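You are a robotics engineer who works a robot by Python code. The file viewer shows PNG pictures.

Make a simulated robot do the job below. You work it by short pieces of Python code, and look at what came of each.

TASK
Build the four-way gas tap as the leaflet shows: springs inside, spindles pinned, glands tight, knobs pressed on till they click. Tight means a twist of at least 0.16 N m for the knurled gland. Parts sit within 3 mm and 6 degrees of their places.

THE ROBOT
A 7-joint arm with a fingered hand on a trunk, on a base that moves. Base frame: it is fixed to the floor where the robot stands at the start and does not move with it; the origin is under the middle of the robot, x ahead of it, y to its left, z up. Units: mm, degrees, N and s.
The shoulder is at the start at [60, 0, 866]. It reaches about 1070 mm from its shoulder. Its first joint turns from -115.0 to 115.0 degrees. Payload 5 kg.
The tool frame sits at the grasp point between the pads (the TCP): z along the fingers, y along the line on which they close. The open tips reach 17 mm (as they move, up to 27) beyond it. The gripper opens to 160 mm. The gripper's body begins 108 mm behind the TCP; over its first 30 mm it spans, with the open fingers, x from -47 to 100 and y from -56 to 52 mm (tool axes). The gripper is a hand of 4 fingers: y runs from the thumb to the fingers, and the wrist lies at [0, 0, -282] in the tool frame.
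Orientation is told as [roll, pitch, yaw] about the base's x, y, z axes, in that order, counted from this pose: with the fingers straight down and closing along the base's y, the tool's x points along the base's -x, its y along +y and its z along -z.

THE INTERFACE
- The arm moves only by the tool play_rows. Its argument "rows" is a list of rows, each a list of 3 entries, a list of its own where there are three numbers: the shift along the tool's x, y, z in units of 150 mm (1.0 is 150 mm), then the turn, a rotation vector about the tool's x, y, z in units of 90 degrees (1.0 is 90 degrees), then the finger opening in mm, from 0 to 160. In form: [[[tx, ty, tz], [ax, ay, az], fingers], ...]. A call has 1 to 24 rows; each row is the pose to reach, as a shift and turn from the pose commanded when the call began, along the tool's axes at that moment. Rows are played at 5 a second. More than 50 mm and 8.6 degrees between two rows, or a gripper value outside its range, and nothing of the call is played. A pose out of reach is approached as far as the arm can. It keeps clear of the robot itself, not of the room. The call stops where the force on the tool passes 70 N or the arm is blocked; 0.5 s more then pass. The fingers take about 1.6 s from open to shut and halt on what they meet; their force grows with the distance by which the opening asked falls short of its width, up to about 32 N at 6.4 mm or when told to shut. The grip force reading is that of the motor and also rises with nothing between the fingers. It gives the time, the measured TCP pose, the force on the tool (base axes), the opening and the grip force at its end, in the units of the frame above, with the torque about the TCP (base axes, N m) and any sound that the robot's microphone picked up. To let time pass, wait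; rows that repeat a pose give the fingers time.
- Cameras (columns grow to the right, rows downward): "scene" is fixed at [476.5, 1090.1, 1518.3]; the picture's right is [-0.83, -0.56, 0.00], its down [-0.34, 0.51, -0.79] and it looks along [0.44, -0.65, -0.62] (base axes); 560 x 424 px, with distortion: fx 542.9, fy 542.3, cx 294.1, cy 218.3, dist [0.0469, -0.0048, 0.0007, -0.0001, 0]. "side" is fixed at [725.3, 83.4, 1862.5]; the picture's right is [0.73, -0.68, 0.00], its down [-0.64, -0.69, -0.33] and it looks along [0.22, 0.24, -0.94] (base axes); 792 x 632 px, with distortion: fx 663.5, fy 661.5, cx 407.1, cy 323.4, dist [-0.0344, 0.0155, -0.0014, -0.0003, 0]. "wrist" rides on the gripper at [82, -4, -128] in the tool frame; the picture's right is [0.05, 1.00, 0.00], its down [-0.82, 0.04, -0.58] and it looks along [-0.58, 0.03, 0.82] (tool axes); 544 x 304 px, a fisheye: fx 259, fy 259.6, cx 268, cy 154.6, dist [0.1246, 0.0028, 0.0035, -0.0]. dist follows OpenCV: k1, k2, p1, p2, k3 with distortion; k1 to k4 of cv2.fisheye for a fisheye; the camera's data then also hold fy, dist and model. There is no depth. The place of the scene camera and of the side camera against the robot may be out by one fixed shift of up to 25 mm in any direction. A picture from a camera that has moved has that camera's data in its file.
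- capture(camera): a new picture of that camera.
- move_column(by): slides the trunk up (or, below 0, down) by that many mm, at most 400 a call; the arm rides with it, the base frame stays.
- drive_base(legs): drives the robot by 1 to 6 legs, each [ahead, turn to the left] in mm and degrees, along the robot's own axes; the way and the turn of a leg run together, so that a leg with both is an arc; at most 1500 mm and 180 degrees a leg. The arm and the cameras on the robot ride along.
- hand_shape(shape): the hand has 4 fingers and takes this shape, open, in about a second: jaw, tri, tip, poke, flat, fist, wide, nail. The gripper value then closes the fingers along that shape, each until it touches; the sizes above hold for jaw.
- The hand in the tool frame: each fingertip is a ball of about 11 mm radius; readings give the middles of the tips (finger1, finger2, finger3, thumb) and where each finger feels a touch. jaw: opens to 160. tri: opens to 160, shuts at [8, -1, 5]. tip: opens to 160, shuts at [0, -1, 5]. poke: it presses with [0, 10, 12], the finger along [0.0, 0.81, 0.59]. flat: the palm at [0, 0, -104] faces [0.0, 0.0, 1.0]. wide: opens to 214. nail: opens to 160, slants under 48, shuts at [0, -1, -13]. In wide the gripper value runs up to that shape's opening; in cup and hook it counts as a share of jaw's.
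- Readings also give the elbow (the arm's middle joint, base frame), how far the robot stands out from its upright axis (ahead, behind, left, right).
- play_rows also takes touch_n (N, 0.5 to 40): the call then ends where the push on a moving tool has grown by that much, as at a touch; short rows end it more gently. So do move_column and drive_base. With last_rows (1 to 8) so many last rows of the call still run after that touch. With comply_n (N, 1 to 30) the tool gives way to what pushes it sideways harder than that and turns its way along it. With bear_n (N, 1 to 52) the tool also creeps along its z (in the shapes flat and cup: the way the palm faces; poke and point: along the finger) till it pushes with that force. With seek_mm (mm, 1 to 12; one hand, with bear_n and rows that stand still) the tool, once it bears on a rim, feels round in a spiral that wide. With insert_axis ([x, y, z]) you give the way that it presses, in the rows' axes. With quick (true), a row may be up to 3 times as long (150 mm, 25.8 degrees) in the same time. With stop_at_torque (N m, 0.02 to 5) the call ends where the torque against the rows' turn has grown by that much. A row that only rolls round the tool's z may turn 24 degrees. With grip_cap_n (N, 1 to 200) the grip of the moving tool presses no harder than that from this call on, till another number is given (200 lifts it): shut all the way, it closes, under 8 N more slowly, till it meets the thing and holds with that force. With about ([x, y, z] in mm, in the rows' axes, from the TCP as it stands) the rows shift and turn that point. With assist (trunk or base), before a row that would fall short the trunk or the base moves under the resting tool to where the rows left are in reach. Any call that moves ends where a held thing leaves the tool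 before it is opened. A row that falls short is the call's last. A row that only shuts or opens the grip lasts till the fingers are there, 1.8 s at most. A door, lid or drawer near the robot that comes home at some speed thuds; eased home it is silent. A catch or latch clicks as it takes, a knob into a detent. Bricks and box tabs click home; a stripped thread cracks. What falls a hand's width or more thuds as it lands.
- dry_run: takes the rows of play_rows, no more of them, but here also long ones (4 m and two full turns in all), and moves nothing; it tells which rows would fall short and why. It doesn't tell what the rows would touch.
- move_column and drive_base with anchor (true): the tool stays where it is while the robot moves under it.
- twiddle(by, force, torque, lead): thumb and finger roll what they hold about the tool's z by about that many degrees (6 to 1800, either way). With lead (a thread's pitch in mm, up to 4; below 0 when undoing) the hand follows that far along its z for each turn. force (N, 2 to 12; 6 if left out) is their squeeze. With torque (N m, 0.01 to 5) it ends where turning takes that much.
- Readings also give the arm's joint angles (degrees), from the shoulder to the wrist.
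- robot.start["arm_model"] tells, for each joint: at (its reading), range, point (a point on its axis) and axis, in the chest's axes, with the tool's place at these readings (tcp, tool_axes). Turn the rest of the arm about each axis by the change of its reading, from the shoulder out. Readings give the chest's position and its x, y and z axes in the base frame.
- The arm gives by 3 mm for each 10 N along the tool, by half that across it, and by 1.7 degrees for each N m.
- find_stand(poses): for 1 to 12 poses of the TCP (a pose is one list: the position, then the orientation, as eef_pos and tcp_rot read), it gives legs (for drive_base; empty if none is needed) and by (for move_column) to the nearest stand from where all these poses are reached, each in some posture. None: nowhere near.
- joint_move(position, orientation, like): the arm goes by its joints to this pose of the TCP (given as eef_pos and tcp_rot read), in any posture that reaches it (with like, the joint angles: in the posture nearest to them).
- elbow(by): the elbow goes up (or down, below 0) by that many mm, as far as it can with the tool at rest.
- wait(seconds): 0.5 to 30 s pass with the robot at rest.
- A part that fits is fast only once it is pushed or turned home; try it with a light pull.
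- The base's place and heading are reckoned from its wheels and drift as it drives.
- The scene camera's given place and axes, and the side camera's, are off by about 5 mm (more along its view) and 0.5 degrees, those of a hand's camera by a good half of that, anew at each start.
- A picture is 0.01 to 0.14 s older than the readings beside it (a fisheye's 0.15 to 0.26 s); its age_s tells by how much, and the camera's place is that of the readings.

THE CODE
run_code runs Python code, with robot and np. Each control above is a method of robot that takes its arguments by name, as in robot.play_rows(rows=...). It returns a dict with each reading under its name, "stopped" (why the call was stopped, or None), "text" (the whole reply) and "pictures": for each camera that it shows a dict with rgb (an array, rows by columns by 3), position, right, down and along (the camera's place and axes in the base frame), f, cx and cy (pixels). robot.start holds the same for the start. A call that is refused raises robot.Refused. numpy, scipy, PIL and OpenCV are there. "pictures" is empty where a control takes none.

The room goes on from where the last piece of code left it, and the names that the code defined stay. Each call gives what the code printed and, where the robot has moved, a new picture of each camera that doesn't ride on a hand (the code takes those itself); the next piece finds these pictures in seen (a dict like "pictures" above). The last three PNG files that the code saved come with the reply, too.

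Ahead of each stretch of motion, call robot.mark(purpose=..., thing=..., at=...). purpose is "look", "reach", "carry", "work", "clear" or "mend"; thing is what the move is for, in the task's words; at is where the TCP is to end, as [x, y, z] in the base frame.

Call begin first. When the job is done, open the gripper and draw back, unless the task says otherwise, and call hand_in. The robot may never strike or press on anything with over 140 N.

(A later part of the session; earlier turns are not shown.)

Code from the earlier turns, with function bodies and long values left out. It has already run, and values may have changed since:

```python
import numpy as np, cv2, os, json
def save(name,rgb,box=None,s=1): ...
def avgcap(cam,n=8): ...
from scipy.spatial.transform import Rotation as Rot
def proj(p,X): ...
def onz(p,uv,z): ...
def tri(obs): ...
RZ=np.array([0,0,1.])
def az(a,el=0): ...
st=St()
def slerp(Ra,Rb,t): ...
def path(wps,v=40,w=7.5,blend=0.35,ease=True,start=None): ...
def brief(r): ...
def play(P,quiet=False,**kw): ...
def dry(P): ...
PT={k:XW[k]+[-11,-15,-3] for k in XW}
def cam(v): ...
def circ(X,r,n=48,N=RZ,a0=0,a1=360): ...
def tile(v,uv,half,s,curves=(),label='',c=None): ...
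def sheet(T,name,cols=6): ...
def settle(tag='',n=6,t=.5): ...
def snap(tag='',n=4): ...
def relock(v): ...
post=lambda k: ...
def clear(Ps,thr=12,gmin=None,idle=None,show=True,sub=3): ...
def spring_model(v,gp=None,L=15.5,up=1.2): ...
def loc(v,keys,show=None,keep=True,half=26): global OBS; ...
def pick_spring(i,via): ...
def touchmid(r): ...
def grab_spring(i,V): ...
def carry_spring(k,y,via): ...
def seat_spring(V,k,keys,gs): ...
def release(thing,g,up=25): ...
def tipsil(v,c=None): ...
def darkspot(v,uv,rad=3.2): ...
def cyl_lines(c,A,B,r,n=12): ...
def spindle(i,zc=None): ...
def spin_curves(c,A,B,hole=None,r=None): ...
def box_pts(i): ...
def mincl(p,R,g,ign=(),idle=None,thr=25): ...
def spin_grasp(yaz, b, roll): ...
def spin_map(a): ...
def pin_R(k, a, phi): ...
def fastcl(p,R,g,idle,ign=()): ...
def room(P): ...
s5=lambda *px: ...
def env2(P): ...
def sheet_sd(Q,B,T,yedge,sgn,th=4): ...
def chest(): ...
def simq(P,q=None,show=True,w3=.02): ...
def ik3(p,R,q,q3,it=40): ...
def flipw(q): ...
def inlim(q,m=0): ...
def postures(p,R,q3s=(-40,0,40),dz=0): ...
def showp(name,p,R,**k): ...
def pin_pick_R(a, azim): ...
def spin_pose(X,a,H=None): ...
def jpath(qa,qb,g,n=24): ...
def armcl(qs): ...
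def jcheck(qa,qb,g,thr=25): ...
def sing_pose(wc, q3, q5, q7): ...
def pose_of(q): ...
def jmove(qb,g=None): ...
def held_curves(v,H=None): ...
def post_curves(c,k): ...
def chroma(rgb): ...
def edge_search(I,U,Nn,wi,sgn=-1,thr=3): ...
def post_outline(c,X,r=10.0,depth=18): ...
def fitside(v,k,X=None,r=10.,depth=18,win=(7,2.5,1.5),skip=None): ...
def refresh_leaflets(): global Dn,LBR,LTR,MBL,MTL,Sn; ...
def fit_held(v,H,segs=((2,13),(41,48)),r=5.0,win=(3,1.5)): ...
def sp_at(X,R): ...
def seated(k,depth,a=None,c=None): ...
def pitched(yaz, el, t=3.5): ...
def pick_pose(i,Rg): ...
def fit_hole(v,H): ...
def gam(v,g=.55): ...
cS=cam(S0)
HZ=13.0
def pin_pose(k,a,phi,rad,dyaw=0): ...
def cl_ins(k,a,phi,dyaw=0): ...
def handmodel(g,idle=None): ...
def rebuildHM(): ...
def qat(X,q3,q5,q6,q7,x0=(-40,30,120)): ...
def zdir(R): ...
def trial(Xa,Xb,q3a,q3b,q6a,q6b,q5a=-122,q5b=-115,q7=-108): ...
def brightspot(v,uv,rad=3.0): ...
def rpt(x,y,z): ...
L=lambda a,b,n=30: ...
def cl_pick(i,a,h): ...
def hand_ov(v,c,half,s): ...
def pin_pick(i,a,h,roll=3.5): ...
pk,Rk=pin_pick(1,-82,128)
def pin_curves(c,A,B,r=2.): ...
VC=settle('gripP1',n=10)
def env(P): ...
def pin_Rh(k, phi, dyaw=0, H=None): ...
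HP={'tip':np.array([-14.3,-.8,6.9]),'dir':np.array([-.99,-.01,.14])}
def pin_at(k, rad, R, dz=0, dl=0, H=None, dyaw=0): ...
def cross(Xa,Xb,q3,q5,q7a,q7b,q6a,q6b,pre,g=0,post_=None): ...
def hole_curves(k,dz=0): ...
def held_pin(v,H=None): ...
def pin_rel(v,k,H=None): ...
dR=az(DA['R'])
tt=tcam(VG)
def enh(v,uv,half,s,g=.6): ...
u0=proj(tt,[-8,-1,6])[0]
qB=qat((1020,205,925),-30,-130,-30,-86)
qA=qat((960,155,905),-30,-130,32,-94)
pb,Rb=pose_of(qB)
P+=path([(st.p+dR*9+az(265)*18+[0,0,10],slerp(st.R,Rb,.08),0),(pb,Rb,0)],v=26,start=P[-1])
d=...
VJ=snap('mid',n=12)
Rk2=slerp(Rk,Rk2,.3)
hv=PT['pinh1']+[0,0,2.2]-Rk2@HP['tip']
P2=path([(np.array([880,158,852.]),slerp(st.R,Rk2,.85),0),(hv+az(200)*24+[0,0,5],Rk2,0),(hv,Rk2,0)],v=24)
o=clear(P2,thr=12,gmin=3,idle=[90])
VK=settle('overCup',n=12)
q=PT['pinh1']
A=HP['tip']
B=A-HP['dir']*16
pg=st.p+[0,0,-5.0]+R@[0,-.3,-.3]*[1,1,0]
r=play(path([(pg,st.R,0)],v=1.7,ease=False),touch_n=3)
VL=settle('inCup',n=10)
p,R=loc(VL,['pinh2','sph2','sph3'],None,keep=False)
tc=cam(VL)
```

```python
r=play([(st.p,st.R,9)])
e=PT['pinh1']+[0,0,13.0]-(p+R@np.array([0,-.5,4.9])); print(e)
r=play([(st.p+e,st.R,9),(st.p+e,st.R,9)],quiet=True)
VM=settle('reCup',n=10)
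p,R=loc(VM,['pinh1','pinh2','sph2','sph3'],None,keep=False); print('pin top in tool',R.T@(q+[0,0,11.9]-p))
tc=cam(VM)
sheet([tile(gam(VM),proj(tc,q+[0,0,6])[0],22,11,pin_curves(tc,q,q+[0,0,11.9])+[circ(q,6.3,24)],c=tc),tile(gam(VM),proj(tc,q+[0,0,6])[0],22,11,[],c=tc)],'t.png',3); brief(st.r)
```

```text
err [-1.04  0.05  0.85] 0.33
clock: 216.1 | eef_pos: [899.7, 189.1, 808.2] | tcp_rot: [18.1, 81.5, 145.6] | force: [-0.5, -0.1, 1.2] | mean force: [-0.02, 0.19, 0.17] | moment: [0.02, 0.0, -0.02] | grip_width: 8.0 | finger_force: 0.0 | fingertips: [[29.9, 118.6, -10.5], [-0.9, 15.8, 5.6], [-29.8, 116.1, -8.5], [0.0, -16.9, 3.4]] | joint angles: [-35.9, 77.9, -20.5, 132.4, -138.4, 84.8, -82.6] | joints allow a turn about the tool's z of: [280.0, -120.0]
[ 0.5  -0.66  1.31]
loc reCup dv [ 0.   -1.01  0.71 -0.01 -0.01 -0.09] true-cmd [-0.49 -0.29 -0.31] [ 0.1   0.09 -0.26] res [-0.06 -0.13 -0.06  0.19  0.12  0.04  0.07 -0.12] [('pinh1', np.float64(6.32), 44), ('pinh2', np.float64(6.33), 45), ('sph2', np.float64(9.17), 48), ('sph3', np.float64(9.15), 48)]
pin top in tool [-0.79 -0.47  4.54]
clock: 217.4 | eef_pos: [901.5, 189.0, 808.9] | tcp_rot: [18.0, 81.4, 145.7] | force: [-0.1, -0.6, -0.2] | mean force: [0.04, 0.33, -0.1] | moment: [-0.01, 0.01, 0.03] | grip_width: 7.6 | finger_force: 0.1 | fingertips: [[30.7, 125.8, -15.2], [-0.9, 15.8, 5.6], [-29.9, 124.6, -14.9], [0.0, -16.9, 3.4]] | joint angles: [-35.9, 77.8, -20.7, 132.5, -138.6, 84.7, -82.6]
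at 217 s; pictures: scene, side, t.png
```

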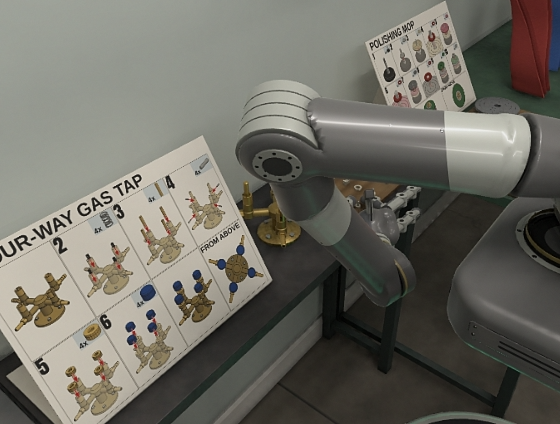

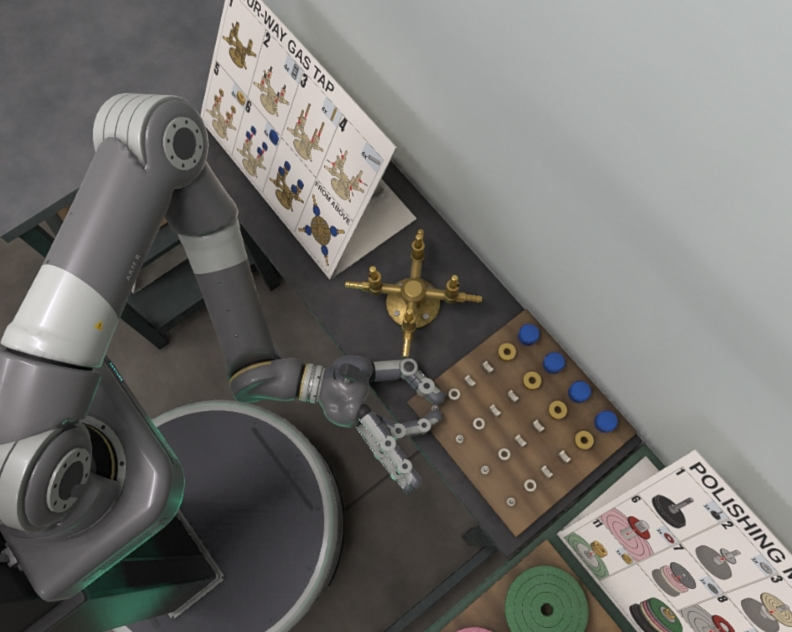

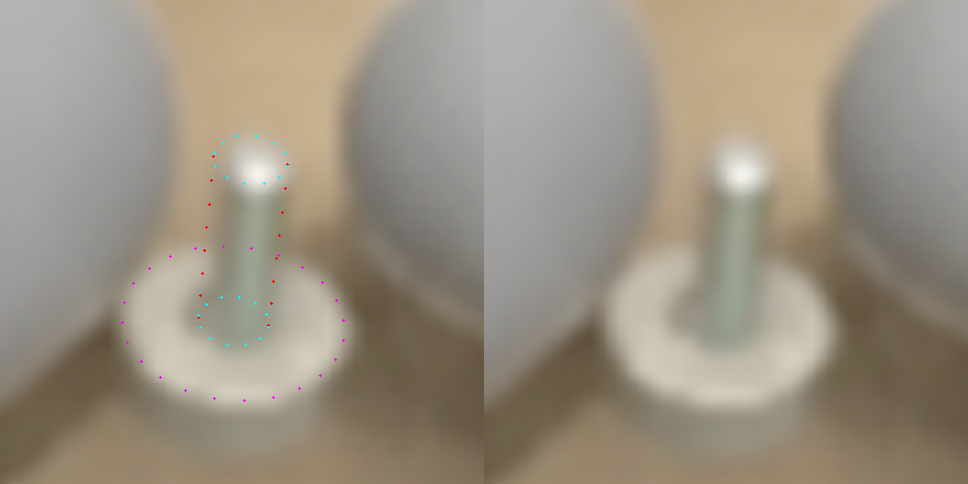

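```python
r=play([(st.p,st.R,0),(st.p,st.R,0)],grip_cap_n=7.5)
VN2=settle('reGrip',n=10); brief(st.r)
r=play([(st.p+[0,0,2],st.R,0),(st.p+[0,0,5],st.R,0)],grip_cap_n=12)
VO=settle('reLift',n=10); brief(st.r)
u0=proj(tt,[-8,-1,6])[0]
HP={'tip':np.array([-16.7,-.5,6.9]),'dir':np.array([-.99,-.01,.14])}; A=HP['tip']; B=A-HP['dir']*16
sheet([tile(gam(VN2),u0,22,11,[],c=tt),tile(gam(VO),u0,22,11,pin_curves(tt,A,B),c=tt),tile(gam(VO),u0,22,11,[],c=tt)],'t.png',3)
```

```text
err [0.36 0.51 0.34] 0.14
clock: 218.9 | eef_pos: [901.6, 188.9, 809.0] | tcp_rot: [18.1, 81.5, 145.8] | force: [-0.7, 0.2, 0.2] | mean force: [-0.05, -0.11, 0.25] | moment: [-0.01, 0.0, 0.02] | grip_width: 0.5 | finger_force: 7.3 | fingertips: [[30.3, 108.3, -1.0], [-0.6, 9.8, 5.1], [-29.7, 106.1, -0.7], [-0.2, -12.0, 4.5]] | touch: [-, [-1.4, 1.6, 3.9], -, [-2.2, -1.8, 3.8]] | joint angles: [-35.9, 77.8, -20.7, 132.5, -138.6, 84.7, -82.6] | joints allow a turn about the tool's z of: [280.0, -120.0]
clock: 219.4 | eef_pos: [901.6, 188.9, 809.0] | tcp_rot: [18.1, 81.5, 145.8] | force: [-0.4, -0.2, 1.0] | mean force: [0.72, -0.3, 0.85] | moment: [-0.03, 0.0, 0.02] | grip_width: 0.5 | finger_force: 7.8 | fingertips: [[30.3, 103.9, 1.1], [-0.6, 9.8, 5.1], [-30.2, 99.2, 2.1], [-0.2, -12.0, 4.5]] | touch: [-, [-2.2, 2.0, 4.1], -, [-2.4, -2.7, 3.9]] | joint angles: [-35.9, 77.8, -20.7, 132.5, -138.6, 84.7, -82.6]
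err [-0.24 -0.69 -0.56] 0.14
clock: 220.3 | eef_pos: [901.0, 187.7, 813.1] | tcp_rot: [18.0, 81.5, 145.7] | force: [-0.1, 0.2, 0.3] | moment: [0.0, 0.01, -0.02] | grip_width: 0.2 | finger_force: 5.4 | fingertips: [[29.7, 94.8, 3.3], [-0.4, 9.9, 6.9], [-30.2, 93.5, 5.6], [-0.2, -12.0, 4.5]] | touch: [-, [-1.8, 1.8, 5.2], -, [-1.6, -2.3, 3.9]] | joint angles: [-36.0, 77.1, -20.9, 133.0, -138.7, 84.5, -82.6] | joints allow a turn about the tool's z of: [280.0, -120.0]
clock: 220.9 | eef_pos: [900.9, 187.7, 813.1] | tcp_rot: [18.0, 81.5, 145.8] | force: [-0.2, -0.3, 0.5] | mean force: [0.26, -0.19, 0.08] | moment: [0.01, 0.02, 0.02] | grip_width: 0.2 | finger_force: 5.1 | fingertips: [[30.6, 97.1, 4.3], [-0.4, 9.9, 6.9], [-29.9, 98.1, 3.5], [-0.2, -12.0, 4.5]] | touch: [-, [-1.6, 2.4, 5.4], -, [-1.9, -1.8, 5.0]] | joint angles: [-36.0, 77.1, -20.9, 133.0, -138.7, 84.6, -82.6]
at 221 s; pictures: scene, side, t.png
```

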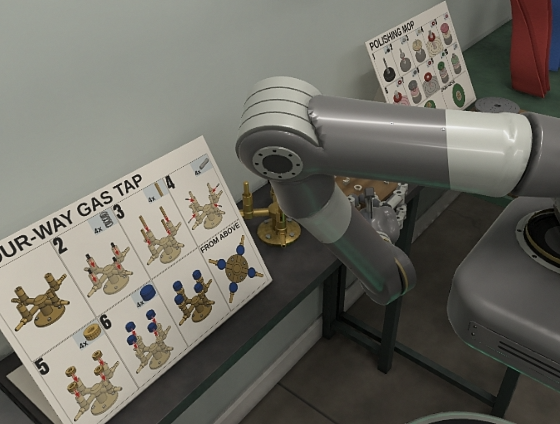

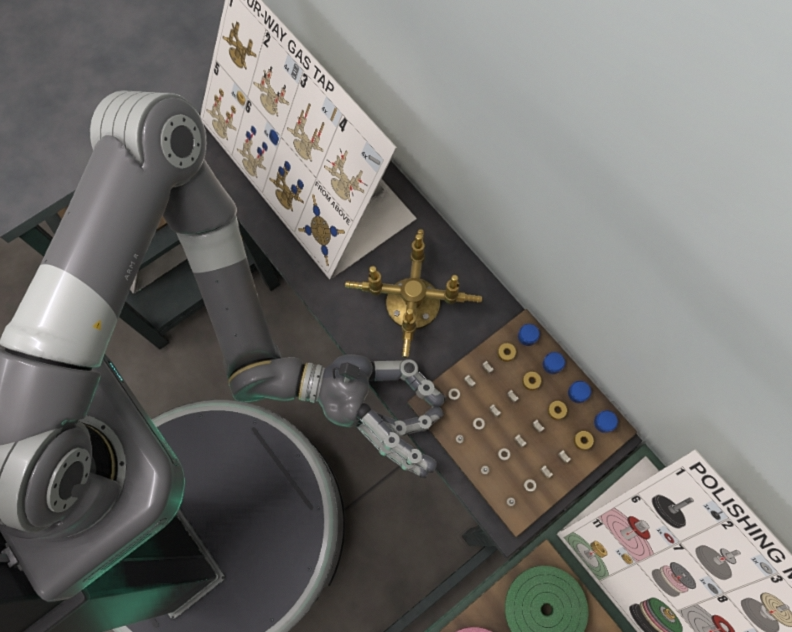

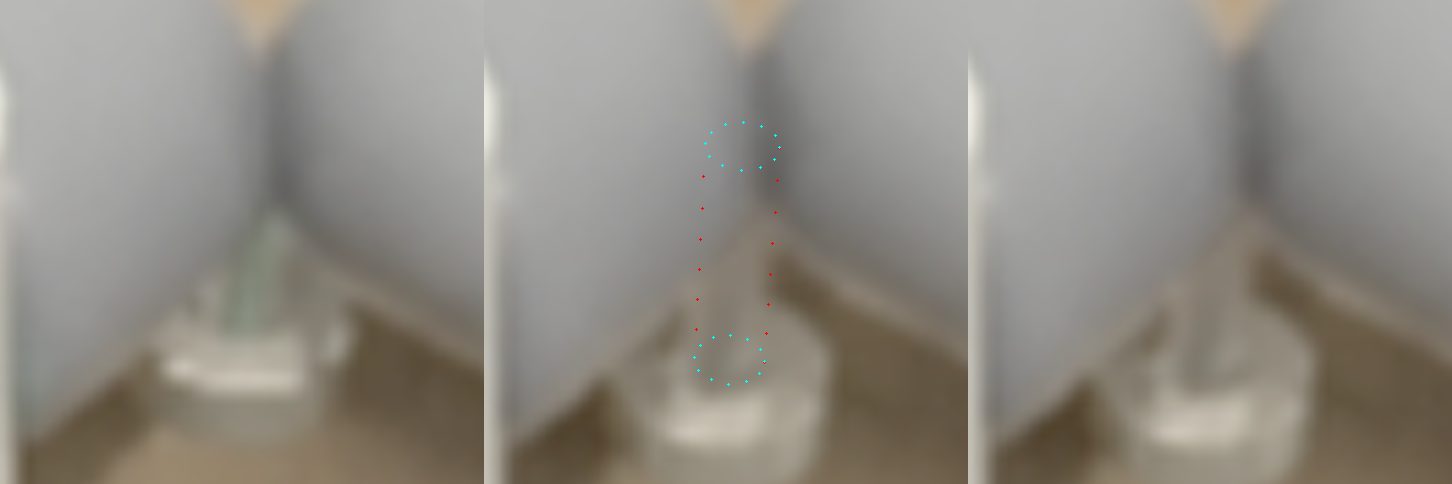

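```python
HP={'tip':np.array([-17.0,-.5,6.7]),'dir':np.array([-.99,-.01,.14])}
RR=pin_Rh('R',-18); pR=pin_at('R',12.5,RR)
robot.mark(purpose='carry',thing='pin',at=[float(x) for x in pR-dR*12])
pa,Ra=pose_of(qA)
P=[(st.p+[0,0,2],st.R,0)]+path([(st.p+az(200)*22+[0,0,5],st.R,0),(np.array([880,156,852.]),slerp(st.R,Ra,.15),0),(pa,Ra,0)],v=24,start=(st.p+[0,0,2],st.R,0))
o=clear(P,thr=12,gmin=3,idle=[90]); d=dry(P); print(d); assert 'every row' in d
r=play(P)
ok=not r['stopped'] and r.get('touch') is not None
if ok:
    VP_=snap('mid2',n=10)
    o=jcheck(np.array(r['joint angles'],float),qB,3,thr=30)
    if (not o or o[0][1][0]>18):
        r=jmove(qB); st.g=0
        P2=path([(pR+az(270)*20+[0,0,10],slerp(st.R,RR,.95),0),(pR,RR,0)],v=22)
        o=clear(P2,thr=18,gmin=3,idle=[90]); d=dry(P2); print(d)
        if not r['stopped'] and 'every row' in d and (not o or o[0][1][0]>5):
            r=play(P2)
            VE2=settle('hovRpin2',n=14)
            p,R=loc(VE2,['gl1','hub'],None,keep=False); print(pin_rel(VE2,'R'))
            tc=cam(VE2); u1=proj(tc,post('R')+dR*10-[0,0,HZ-2])[0]; A=HP['tip']; B=A-HP['dir']*16
            sheet([tile(gam(VP_),u0,24,10,pin_curves(tt,A,B),c=tt),tile(VE2,u1,24,10,[post_curves(tc,'R'),np.concatenate(held_pin(VE2))]+hole_curves('R'),c=tc),tile(gam(VE2),u1,24,10,[],c=tc)],'t.png',3)
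```

```text
clear: thumb-nozN 0.8@0, idle-table 4.0@0, tipT-cup1 8.3@0, tipF-cup1 8.9@0, thumb-board 11.1@0
every row is in reach
fingertips at the last pose, as now bent (base frame): [[881.0, 93.0, 916.0], [955.0, 146.0, 901.0], [869.0, 130.0, 869.0], [974.0, 157.0, 906.0]]
err [-0.93  1.24  0.98] 0.11
clock: 223.3 | eef_pos: [960.5, 155.7, 908.2] | tcp_rot: [-11.0, 49.0, 106.4] | force: [0.4, -0.2, 0.1] | moment: [-0.02, -0.01, -0.02] | grip_width: 0.2 | finger_force: 11.9 | fingertips: [[29.8, 94.1, 3.3], [-0.1, 5.5, 4.8], [-30.4, 95.2, 4.9], [-0.1, -9.5, 2.5]] | joint angles: [-22.5, 34.4, -30.0, 133.6, -129.3, 31.9, -94.6] | joints allow a turn about the tool's z of: [340.0, -130.0] | heard: thud
at 223 s; pictures: scene, side
```

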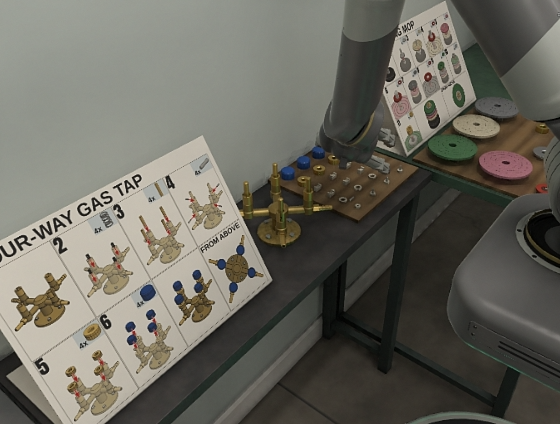

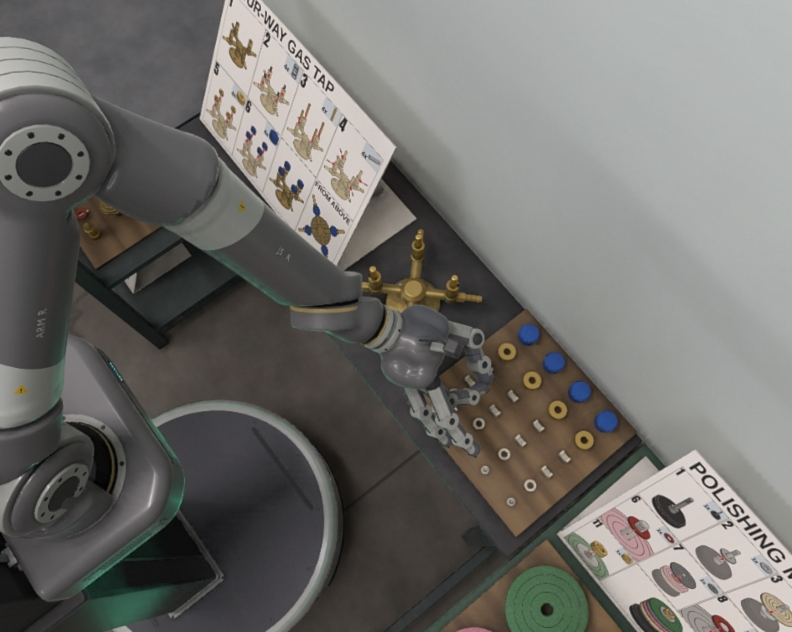

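```python
VQ=snap('lost',n=14); save('w.png',gam(VQ,.7)['rgb'],s=2.5)
Dn2=avgcap('side',24); Sn2=avgcap('scene',24)
save('d.png',gam(Dn2,.7)['rgb'],(100,250,660,632),2.6); save('s.png',gam(Sn2,.7)['rgb'],(200,130,560,424),3.5)
```

```text
at 223 s; pictures: w.png, d.png, s.png
```

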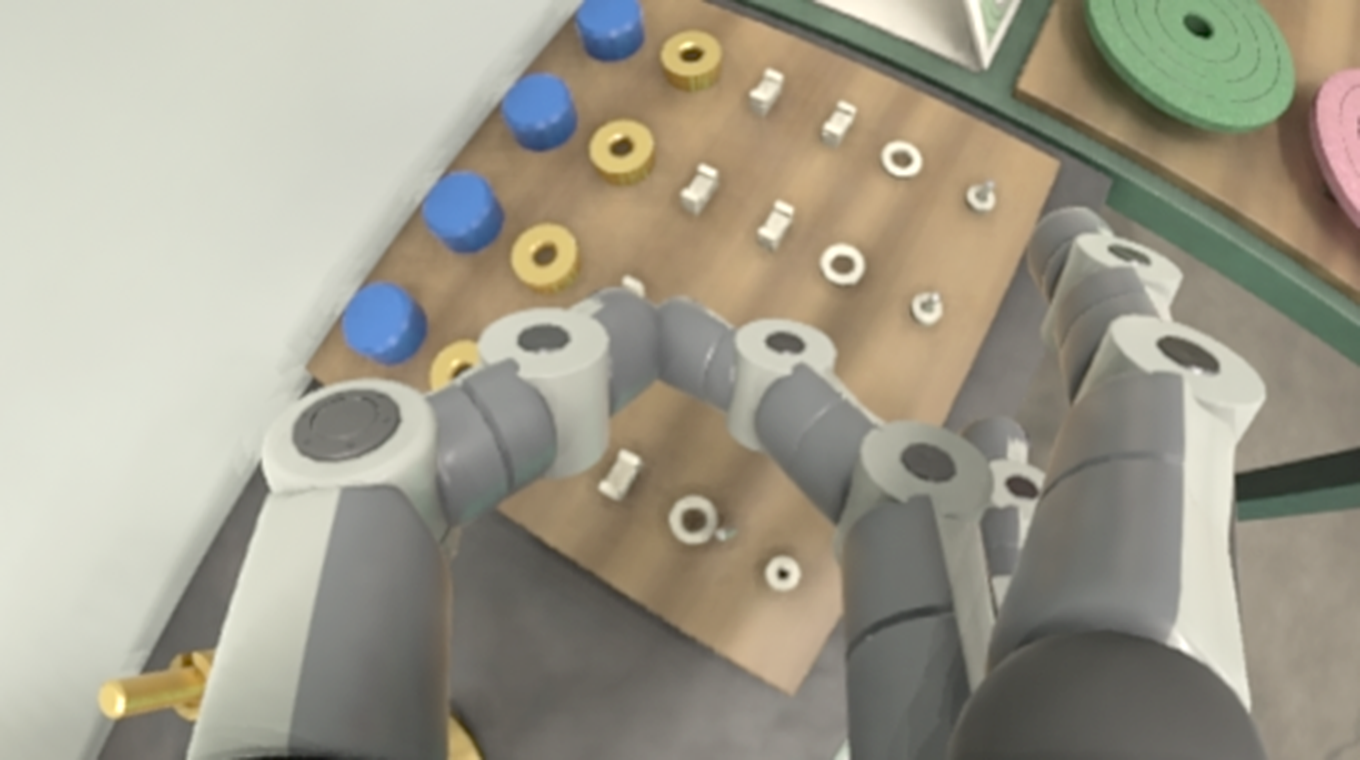

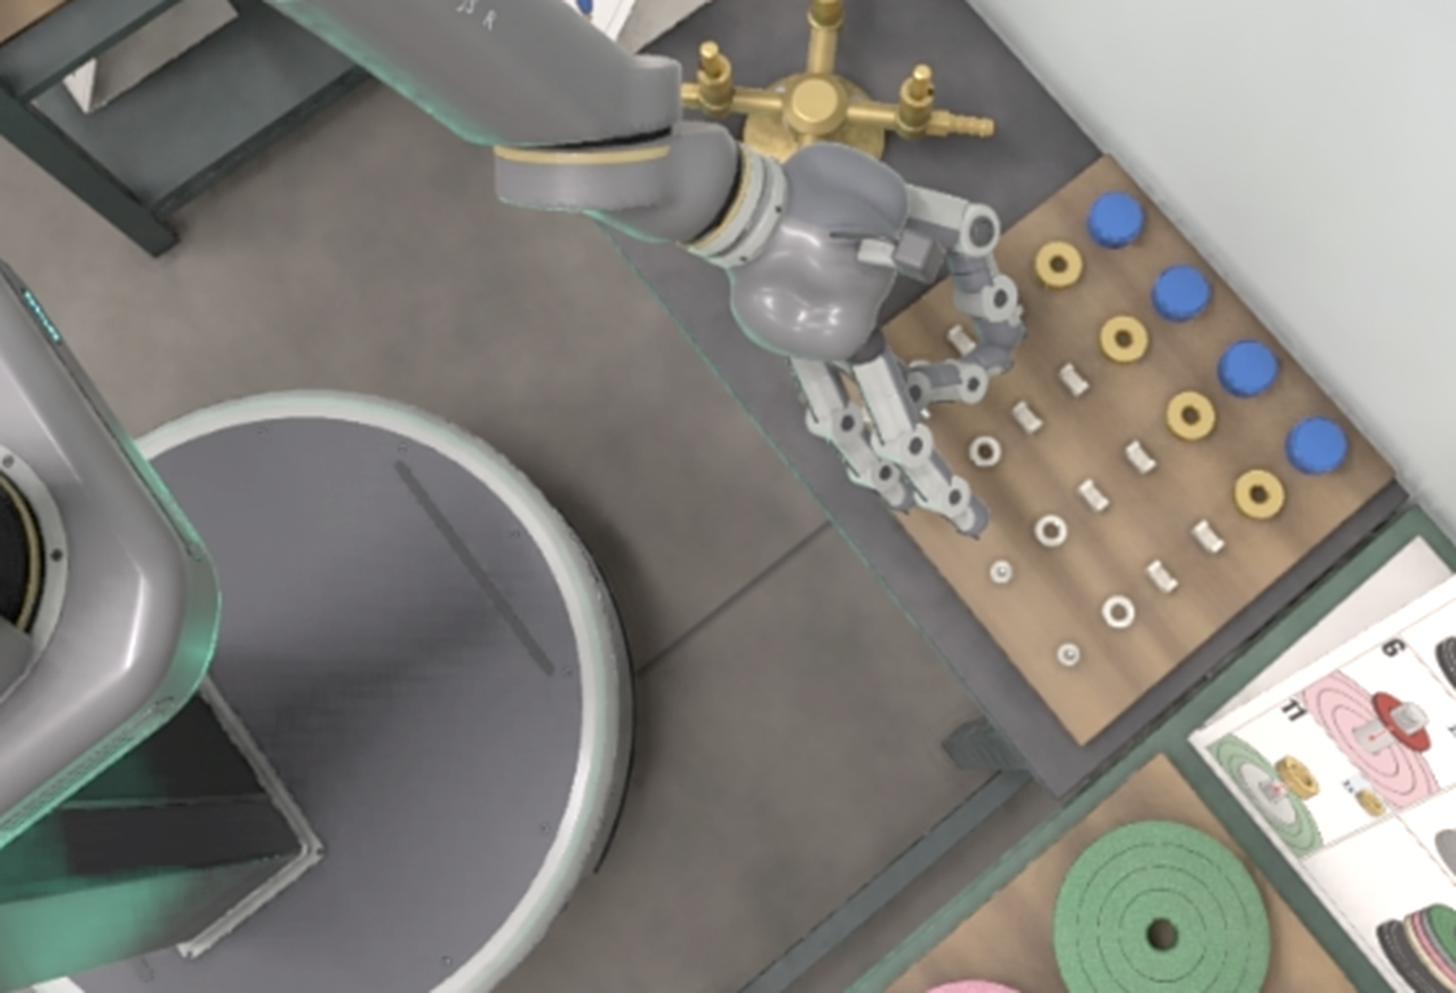

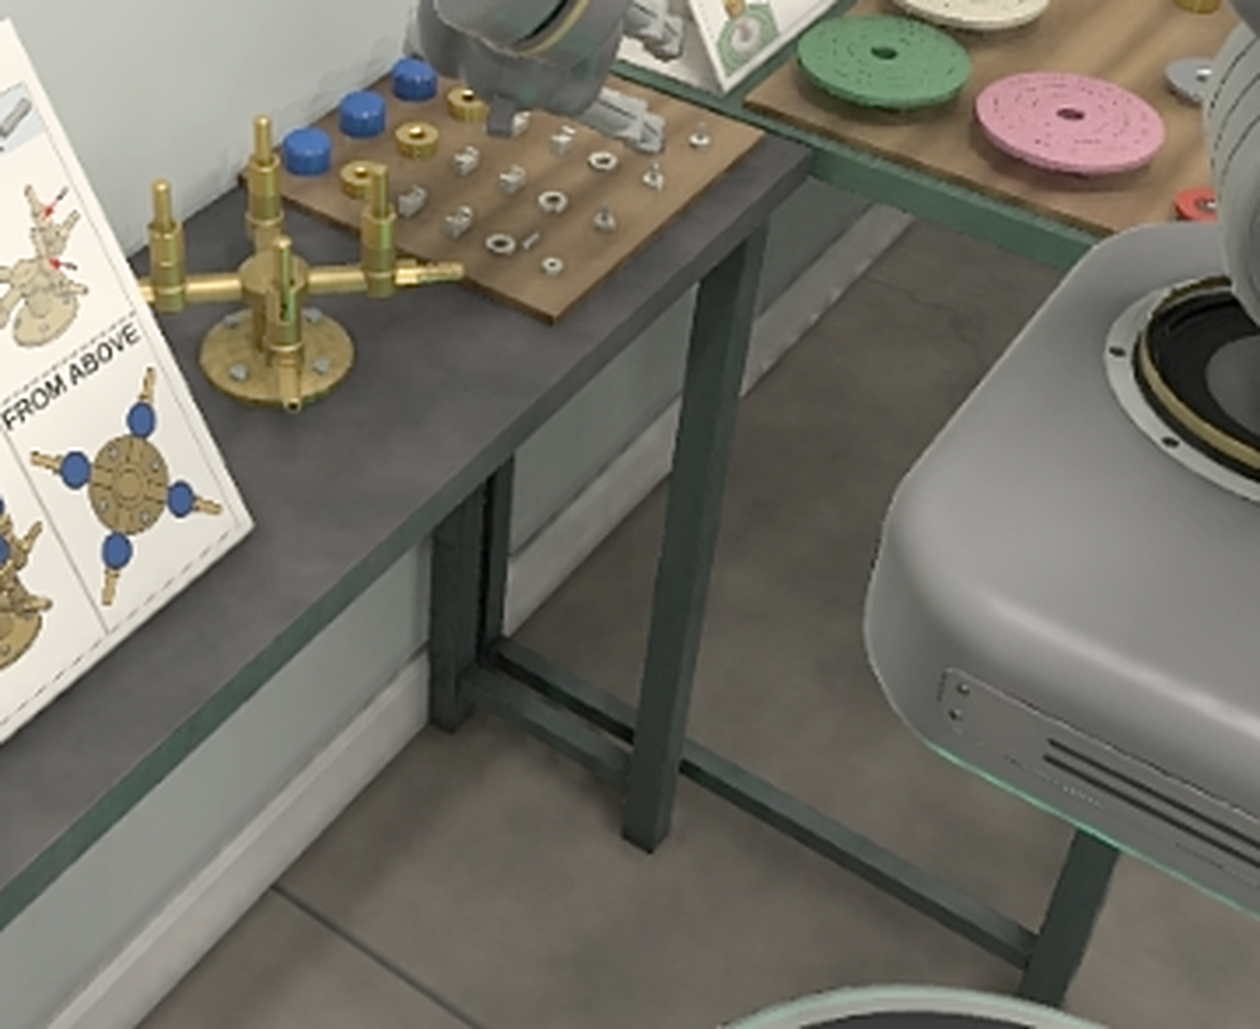

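```python
p,R=loc(VQ,['pinh1','sph1','sph3','pinh3','gl2','gl3'],None,keep=False)
tc=cam(VQ); zb=PT['bc1'][2]
uq=np.array([725,534])/2.5; X=onz(tc,uq,zb+2)[0]; print(X)
us=np.array([200+530/3.5,130+240/3.5]); print(onz(cS,us,zb+2))
grid=np.array([[x,y,zb+2] for x in range(915,946,5) for y in range(155,186,5)])
sheet([tile(gam(VQ,.8),uq,20,14,[grid,circ(PT['sph1'],9.1,24)],c=tc),tile(gam(VQ,.8),uq,20,14,[],c=tc),tile(gam(Sn2,.8),us,14,20,[grid,circ(PT['sph1'],9.1,24)],c=cS),tile(gam(Sn2,.8),us,14,20,[],c=cS)],'t.png',2)
print(robot.start.keys()); print(robot.start['text'][:1500])
```

```text
loc lost dv [-0.99 -1.93 -0.95 -0.01 -0.04 -0.06] true-cmd [-1.33 -0.99  0.02] [-0.03  0.1  -0.21] res [-0.02 -0.06  0.21 -0.07  0.11  0.11 -0.16  0.21 -0.04 -0.01 -0.01 -0.15] [('pinh1', np.float64(6.33), 48), ('sph1', np.float64(9.13), 48), ('sph3', np.float64(9.11), 48), ('pinh3', np.float64(6.44), 48), ('gl2', np.float64(14.43), 48), ('gl3', np.float64(14.39), 48)]
[929.57 181.34 791.17]
[[928.58 166.41 791.17]]
dict_keys(['stopped', 'text', 'clock', 'eef_pos', 'tcp_rot', 'force', 'moment', 'grip_width', 'finger_force', 'shape', 'fingertips', 'joint angles', 'elbow', 'trunk travel left (down, up)', 'robot x, y, heading', 'stands out', 'chest position', 'chest axes', 'pictures', 'arm_model'])
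clock: 0.0
eef_pos: [605.6, 124.5, 1081.2]
tcp_rot: [0.0, 0.0, -0.1]
force: [-1.1, -0.1, 1.0]
moment: [0.0, 0.01, -0.03]
grip_width: 159.8
finger_force: 0.1
shape: jaw
fingertips: [[29.8, 89.8, 7.1], [-0.2, 90.5, 7.2], [-29.5, 90.4, 6.9], [-0.5, -93.0, 4.6]]
joint angles: [-7.7, 25.2, 9.9, 46.3, -58.1, 139.5, -128.4]
elbow: [258.3, 35.4, 1200.2]
trunk travel left (down, up): [-475.0, 515.0]
robot x, y, heading: [2.3, -3.5, 0.0]
stands out: [671.0, 302.0, 345.0, 345.0]
chest position: [0.3, 1.5, 865.7]
chest axes: [[1.0, 0.0, -0.0001], [0.0, 1.0, -0.0001], [0.0001, 0.0001, 1.0]]
at 223 s; pictures: t.png
```

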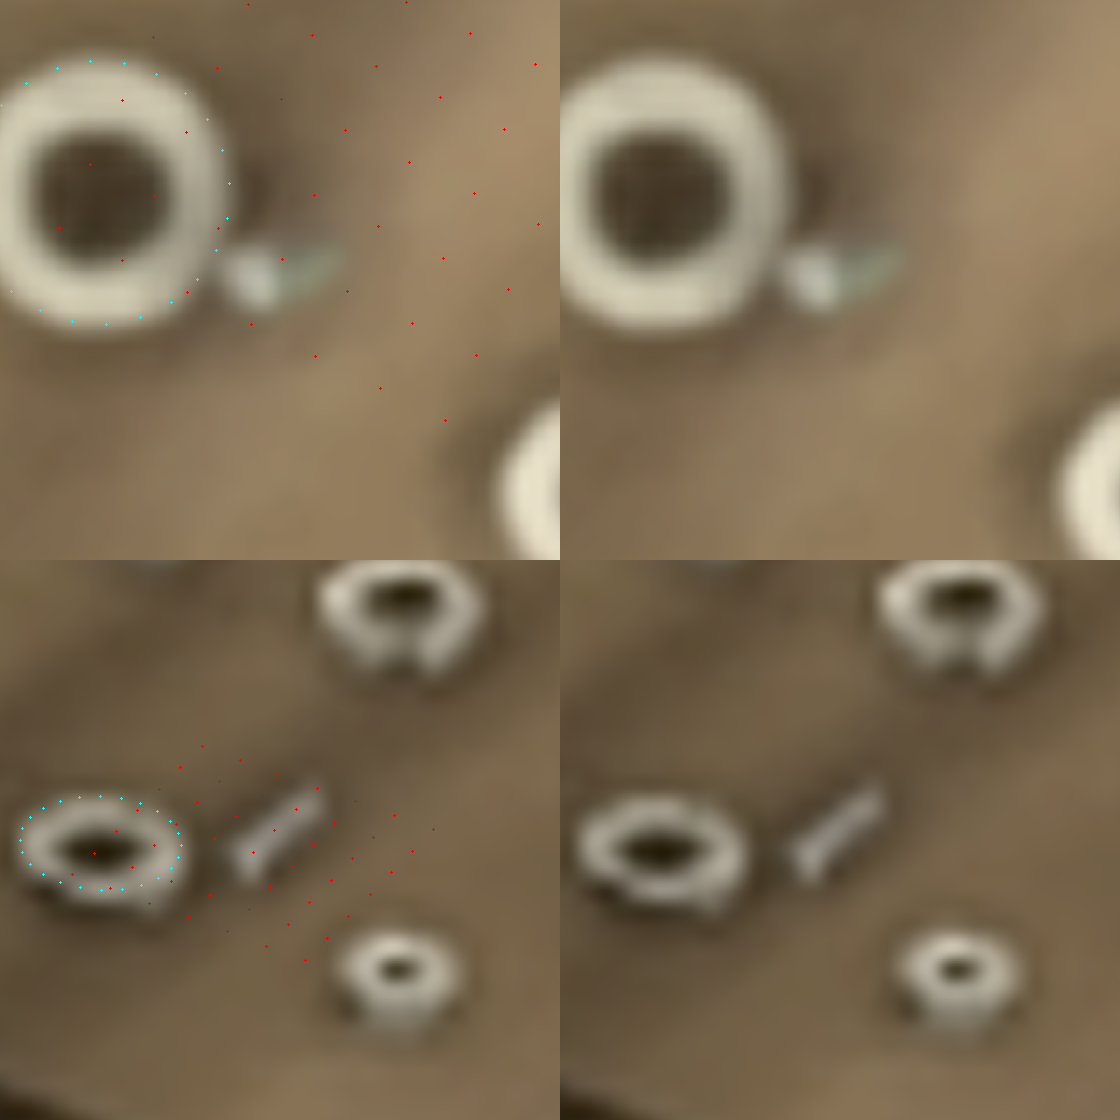

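```python
w1=uq-20+np.array([250,280])/14; w2=uq-20+np.array([333,260])/14
s1=us-14+np.array([245,305])/20; s2=us-14+np.array([313,243])/20
for a,b in((w1,s1),(w2,s2),(w1,s2),(w2,s1)): print(tri([(tc,a),(cS,b)]))
print(tc['position'])
r=robot.capture(camera='scene'); print(r['text'][:200])
VQ2=snap('lost2',n=8); Sn3=avgcap('scene',8)
sheet([tile(gam(VQ2,.8),uq,30,9,[],c=tc),tile(gam(Sn3,.8),us,20,13.5,[],c=cS)],'t.png',2); print(robot.capture(camera='scene')['text'][:200])
```

```text
(array([928.71, 181.04, 796.73]), [array([ 3.08, -0.01]), array([-1.33, -0.06])])
(array([923.56, 177.19, 804.95]), [array([ 3.99, -0.06]), array([-1.67, -0.05])])
(array([925.39, 179.66, 806.11]), [array([6.99, 0.03]), array([-2.9 , -0.19])])
(array([926.77, 178.55, 795.72]), [array([ 0.1, -0. ]), array([-0.06,  0.04])])
[ 926.7   185.71 1048.46]
taken
taken
at 223 s; pictures: t.png
```

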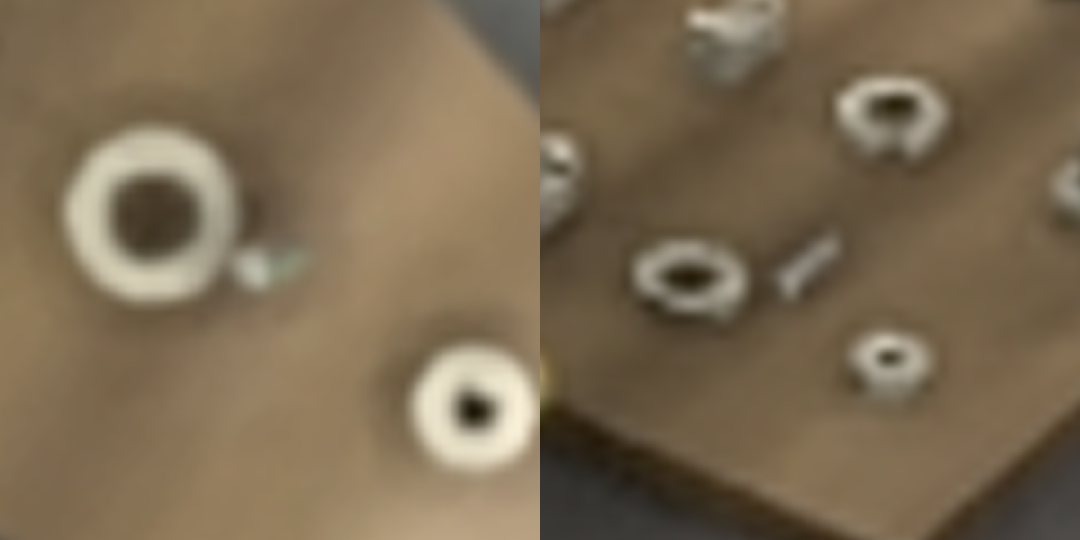

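```python
VQ=settle('lost3',n=14,t=1.0); Sn2=avgcap('scene',16); Dn2=avgcap('side',16)
p,R=loc(VQ,['pinh1','sph1','sph3','pinh3','gl2','gl3'],None,keep=False); tc=cam(VQ)
save('w.png',gam(VQ,.7)['rgb'],s=2.2); save('s.png',gam(Sn2,.7)['rgb'],(250,130,450,260),6); brief(st.r)
```

```text
loc lost3 dv [-0.48 -1.06 -0.74 -0.01 -0.02 -0.04] true-cmd [-1.1  -0.2   0.04] [-0.05  0.1  -0.19] res [ 0.01  0.02  0.09 -0.18  0.06  0.03 -0.12  0.14 -0.03  0.02  0.02 -0.07] [('pinh1', np.float64(6.33), 48), ('sph1', np.float64(9.19), 48), ('sph3', np.float64(9.16), 48), ('pinh3', np.float64(6.42), 48), ('gl2', np.float64(14.46), 48), ('gl3', np.float64(14.41), 48)]
clock: 224.3 | eef_pos: [960.3, 155.6, 908.0] | tcp_rot: [-11.0, 49.0, 106.4] | force: [0.3, -0.3, -0.1] | mean force: [-0.15, 0.21, 0.34] | moment: [-0.02, -0.01, 0.01] | grip_width: 0.2 | finger_force: 11.7 | fingertips: [[29.8, 94.1, 3.3], [-0.1, 5.5, 4.8], [-30.4, 95.2, 4.9], [-0.1, -9.5, 2.5]] | joint angles: [-22.4, 34.4, -30.0, 133.6, -129.4, 32.0, -94.5]
at 224 s; pictures: scene, side, w.png, s.png
```

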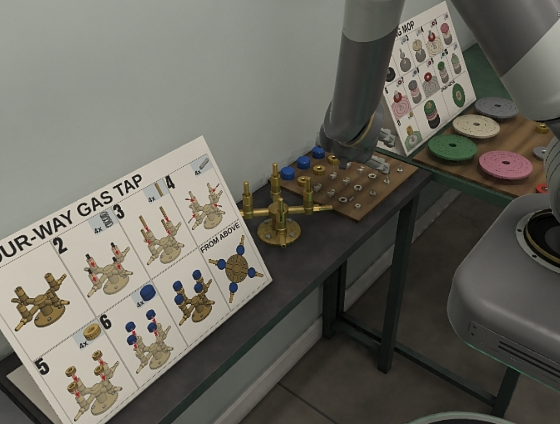

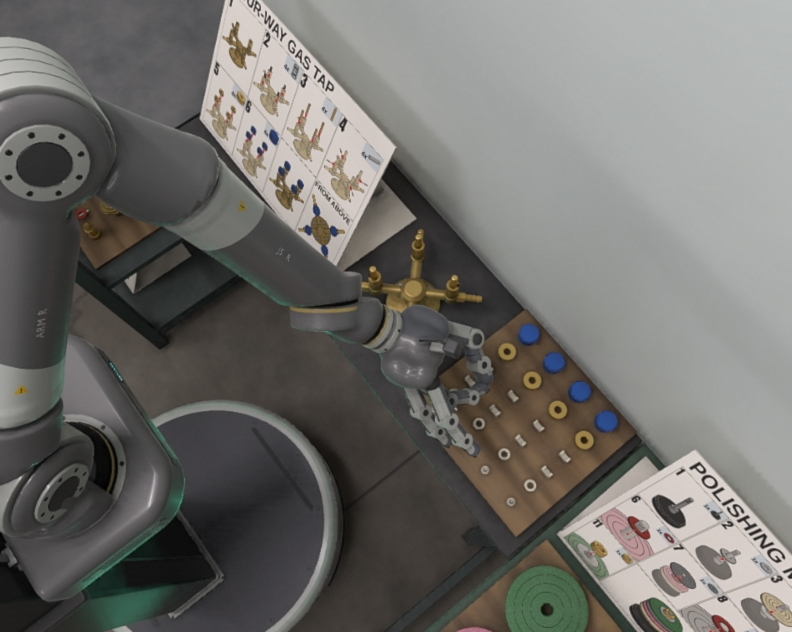

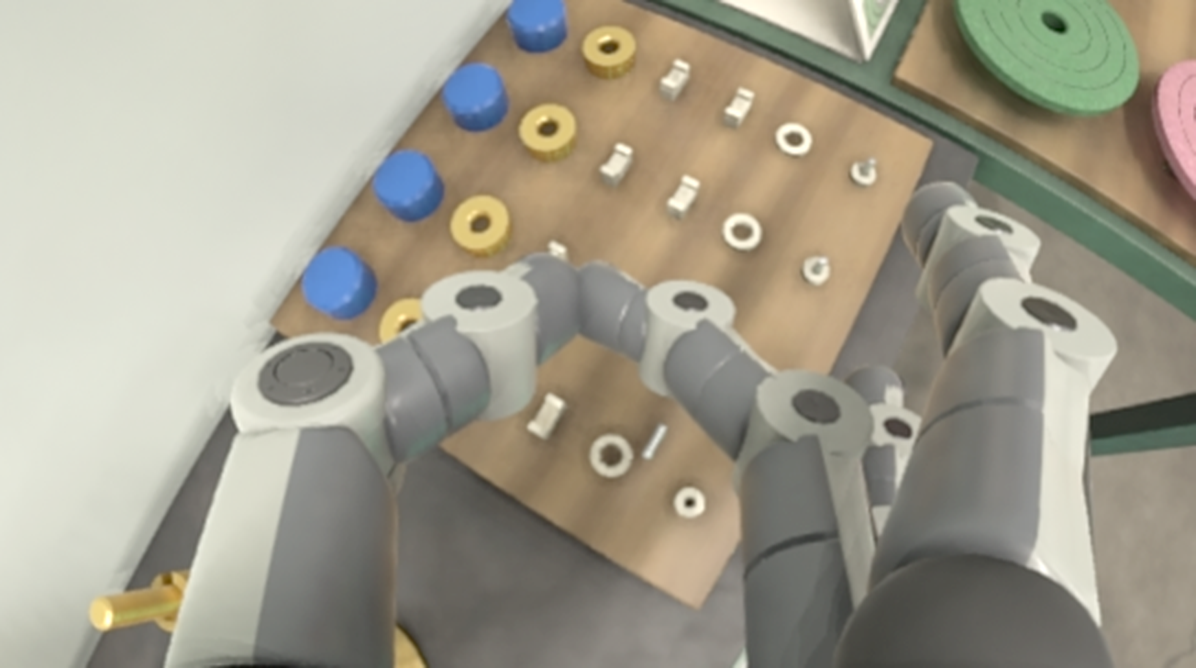

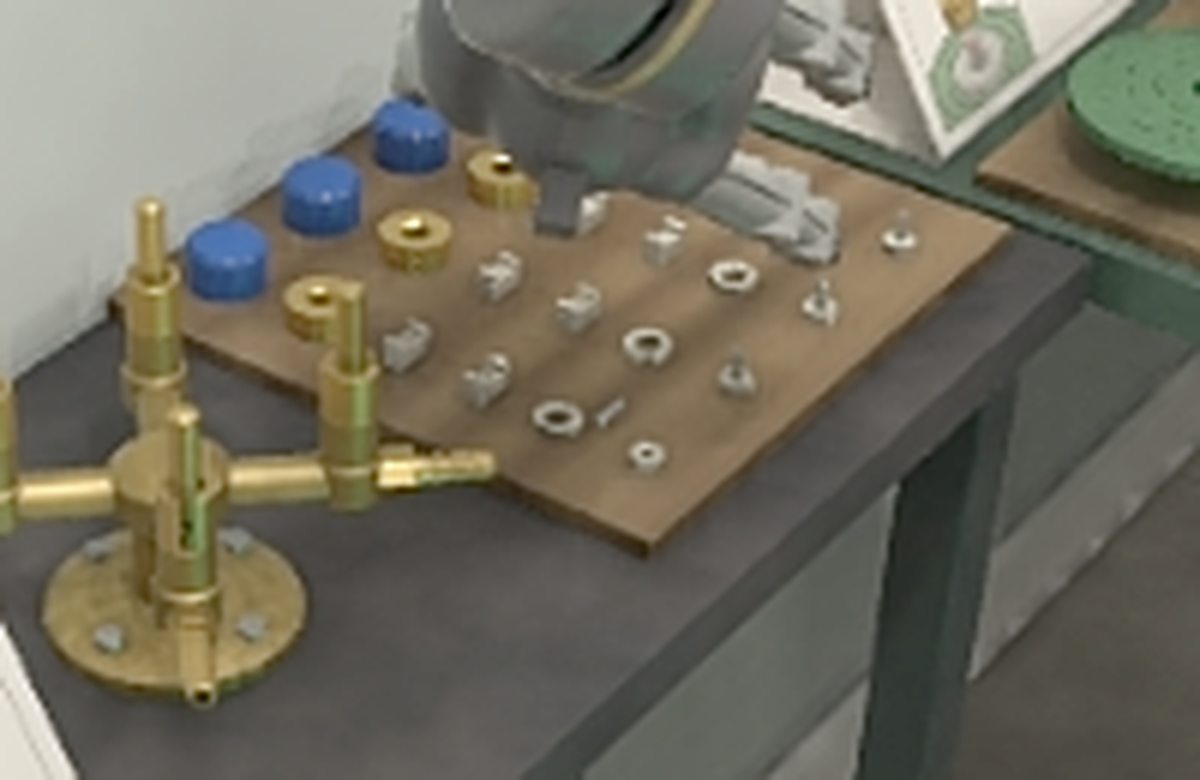

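```python
e1=onz(tc,np.array([647.5,458.5])/2.2-.27,zb+2)[0]; e2=onz(tc,np.array([663,427])/2.2-.27,zb+2)[0]; print(e1,e2,np.linalg.norm(e1-e2),np.degrees(np.arctan2(*(e1-e2)[1::-1])))
print(mincl(st.p,st.R,160))
robot.mark(purpose='mend',thing='pin',at=[float(x) for x in (e1+e2)/2+[0,0,0]])
r=robot.hand_shape(shape='nail'); st.r=r; brief(r); st.g=160
r=play([(st.p,st.R,14)],grip_cap_n=200)
VR_=settle('nail14',n=14); Dn2=avgcap('side',24)
save('w.png',gam(VR_,.7)['rgb'],(150,70,390,220),5); save('d.png',gam(Dn2,.7)['rgb'],(430,320,520,430),9); brief(st.r)
```

```text
[928.54 175.57 791.17] [928.4  159.88 791.17] 15.69179639239367 89.45884222587517
[]
clock: 225.2 | eef_pos: [960.2, 155.6, 908.1] | tcp_rot: [-11.0, 49.0, 106.4] | force: [0.5, -0.6, 0.1] | moment: [-0.02, 0.0, -0.01] | grip_width: 159.1 | finger_force: 0.0 | fingertips: [[29.3, 123.0, -12.4], [0.3, 84.3, 9.3], [-29.8, 122.9, -12.6], [-0.4, -85.3, 6.4]] | joint angles: [-22.4, 34.4, -30.0, 133.6, -129.4, 32.0, -94.5]
err [-1.13  1.14  0.78] 0.11
clock: 228.7 | eef_pos: [960.3, 155.6, 908.0] | tcp_rot: [-11.0, 49.0, 106.4] | force: [-0.3, 0.2, 0.0] | mean force: [0.0, 0.05, 0.03] | moment: [-0.02, 0.0, 0.0] | grip_width: 13.2 | finger_force: 0.1 | fingertips: [[30.2, 120.9, -12.3], [-0.5, 15.7, -12.9], [-30.0, 121.4, -11.7], [1.0, -20.3, -13.8]] | joint angles: [-22.4, 34.4, -30.0, 133.6, -129.4, 32.0, -94.5] | joints allow a turn about the tool's z of: [340.0, -130.0]
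clock: 229.2 | eef_pos: [960.3, 155.6, 908.1] | tcp_rot: [-11.0, 49.0, 106.4] | force: [0.1, -0.6, 0.6] | mean force: [0.12, -0.17, 0.24] | moment: [0.0, -0.02, 0.01] | grip_width: 13.9 | finger_force: 0.0 | fingertips: [[29.7, 125.1, -15.0], [0.1, 17.8, -12.3], [-30.1, 121.0, -10.6], [1.0, -20.3, -13.8]] | joint angles: [-22.4, 34.4, -30.0, 133.6, -129.4, 32.0, -94.5]
at 229 s; pictures: scene, side, w.png, d.png
```

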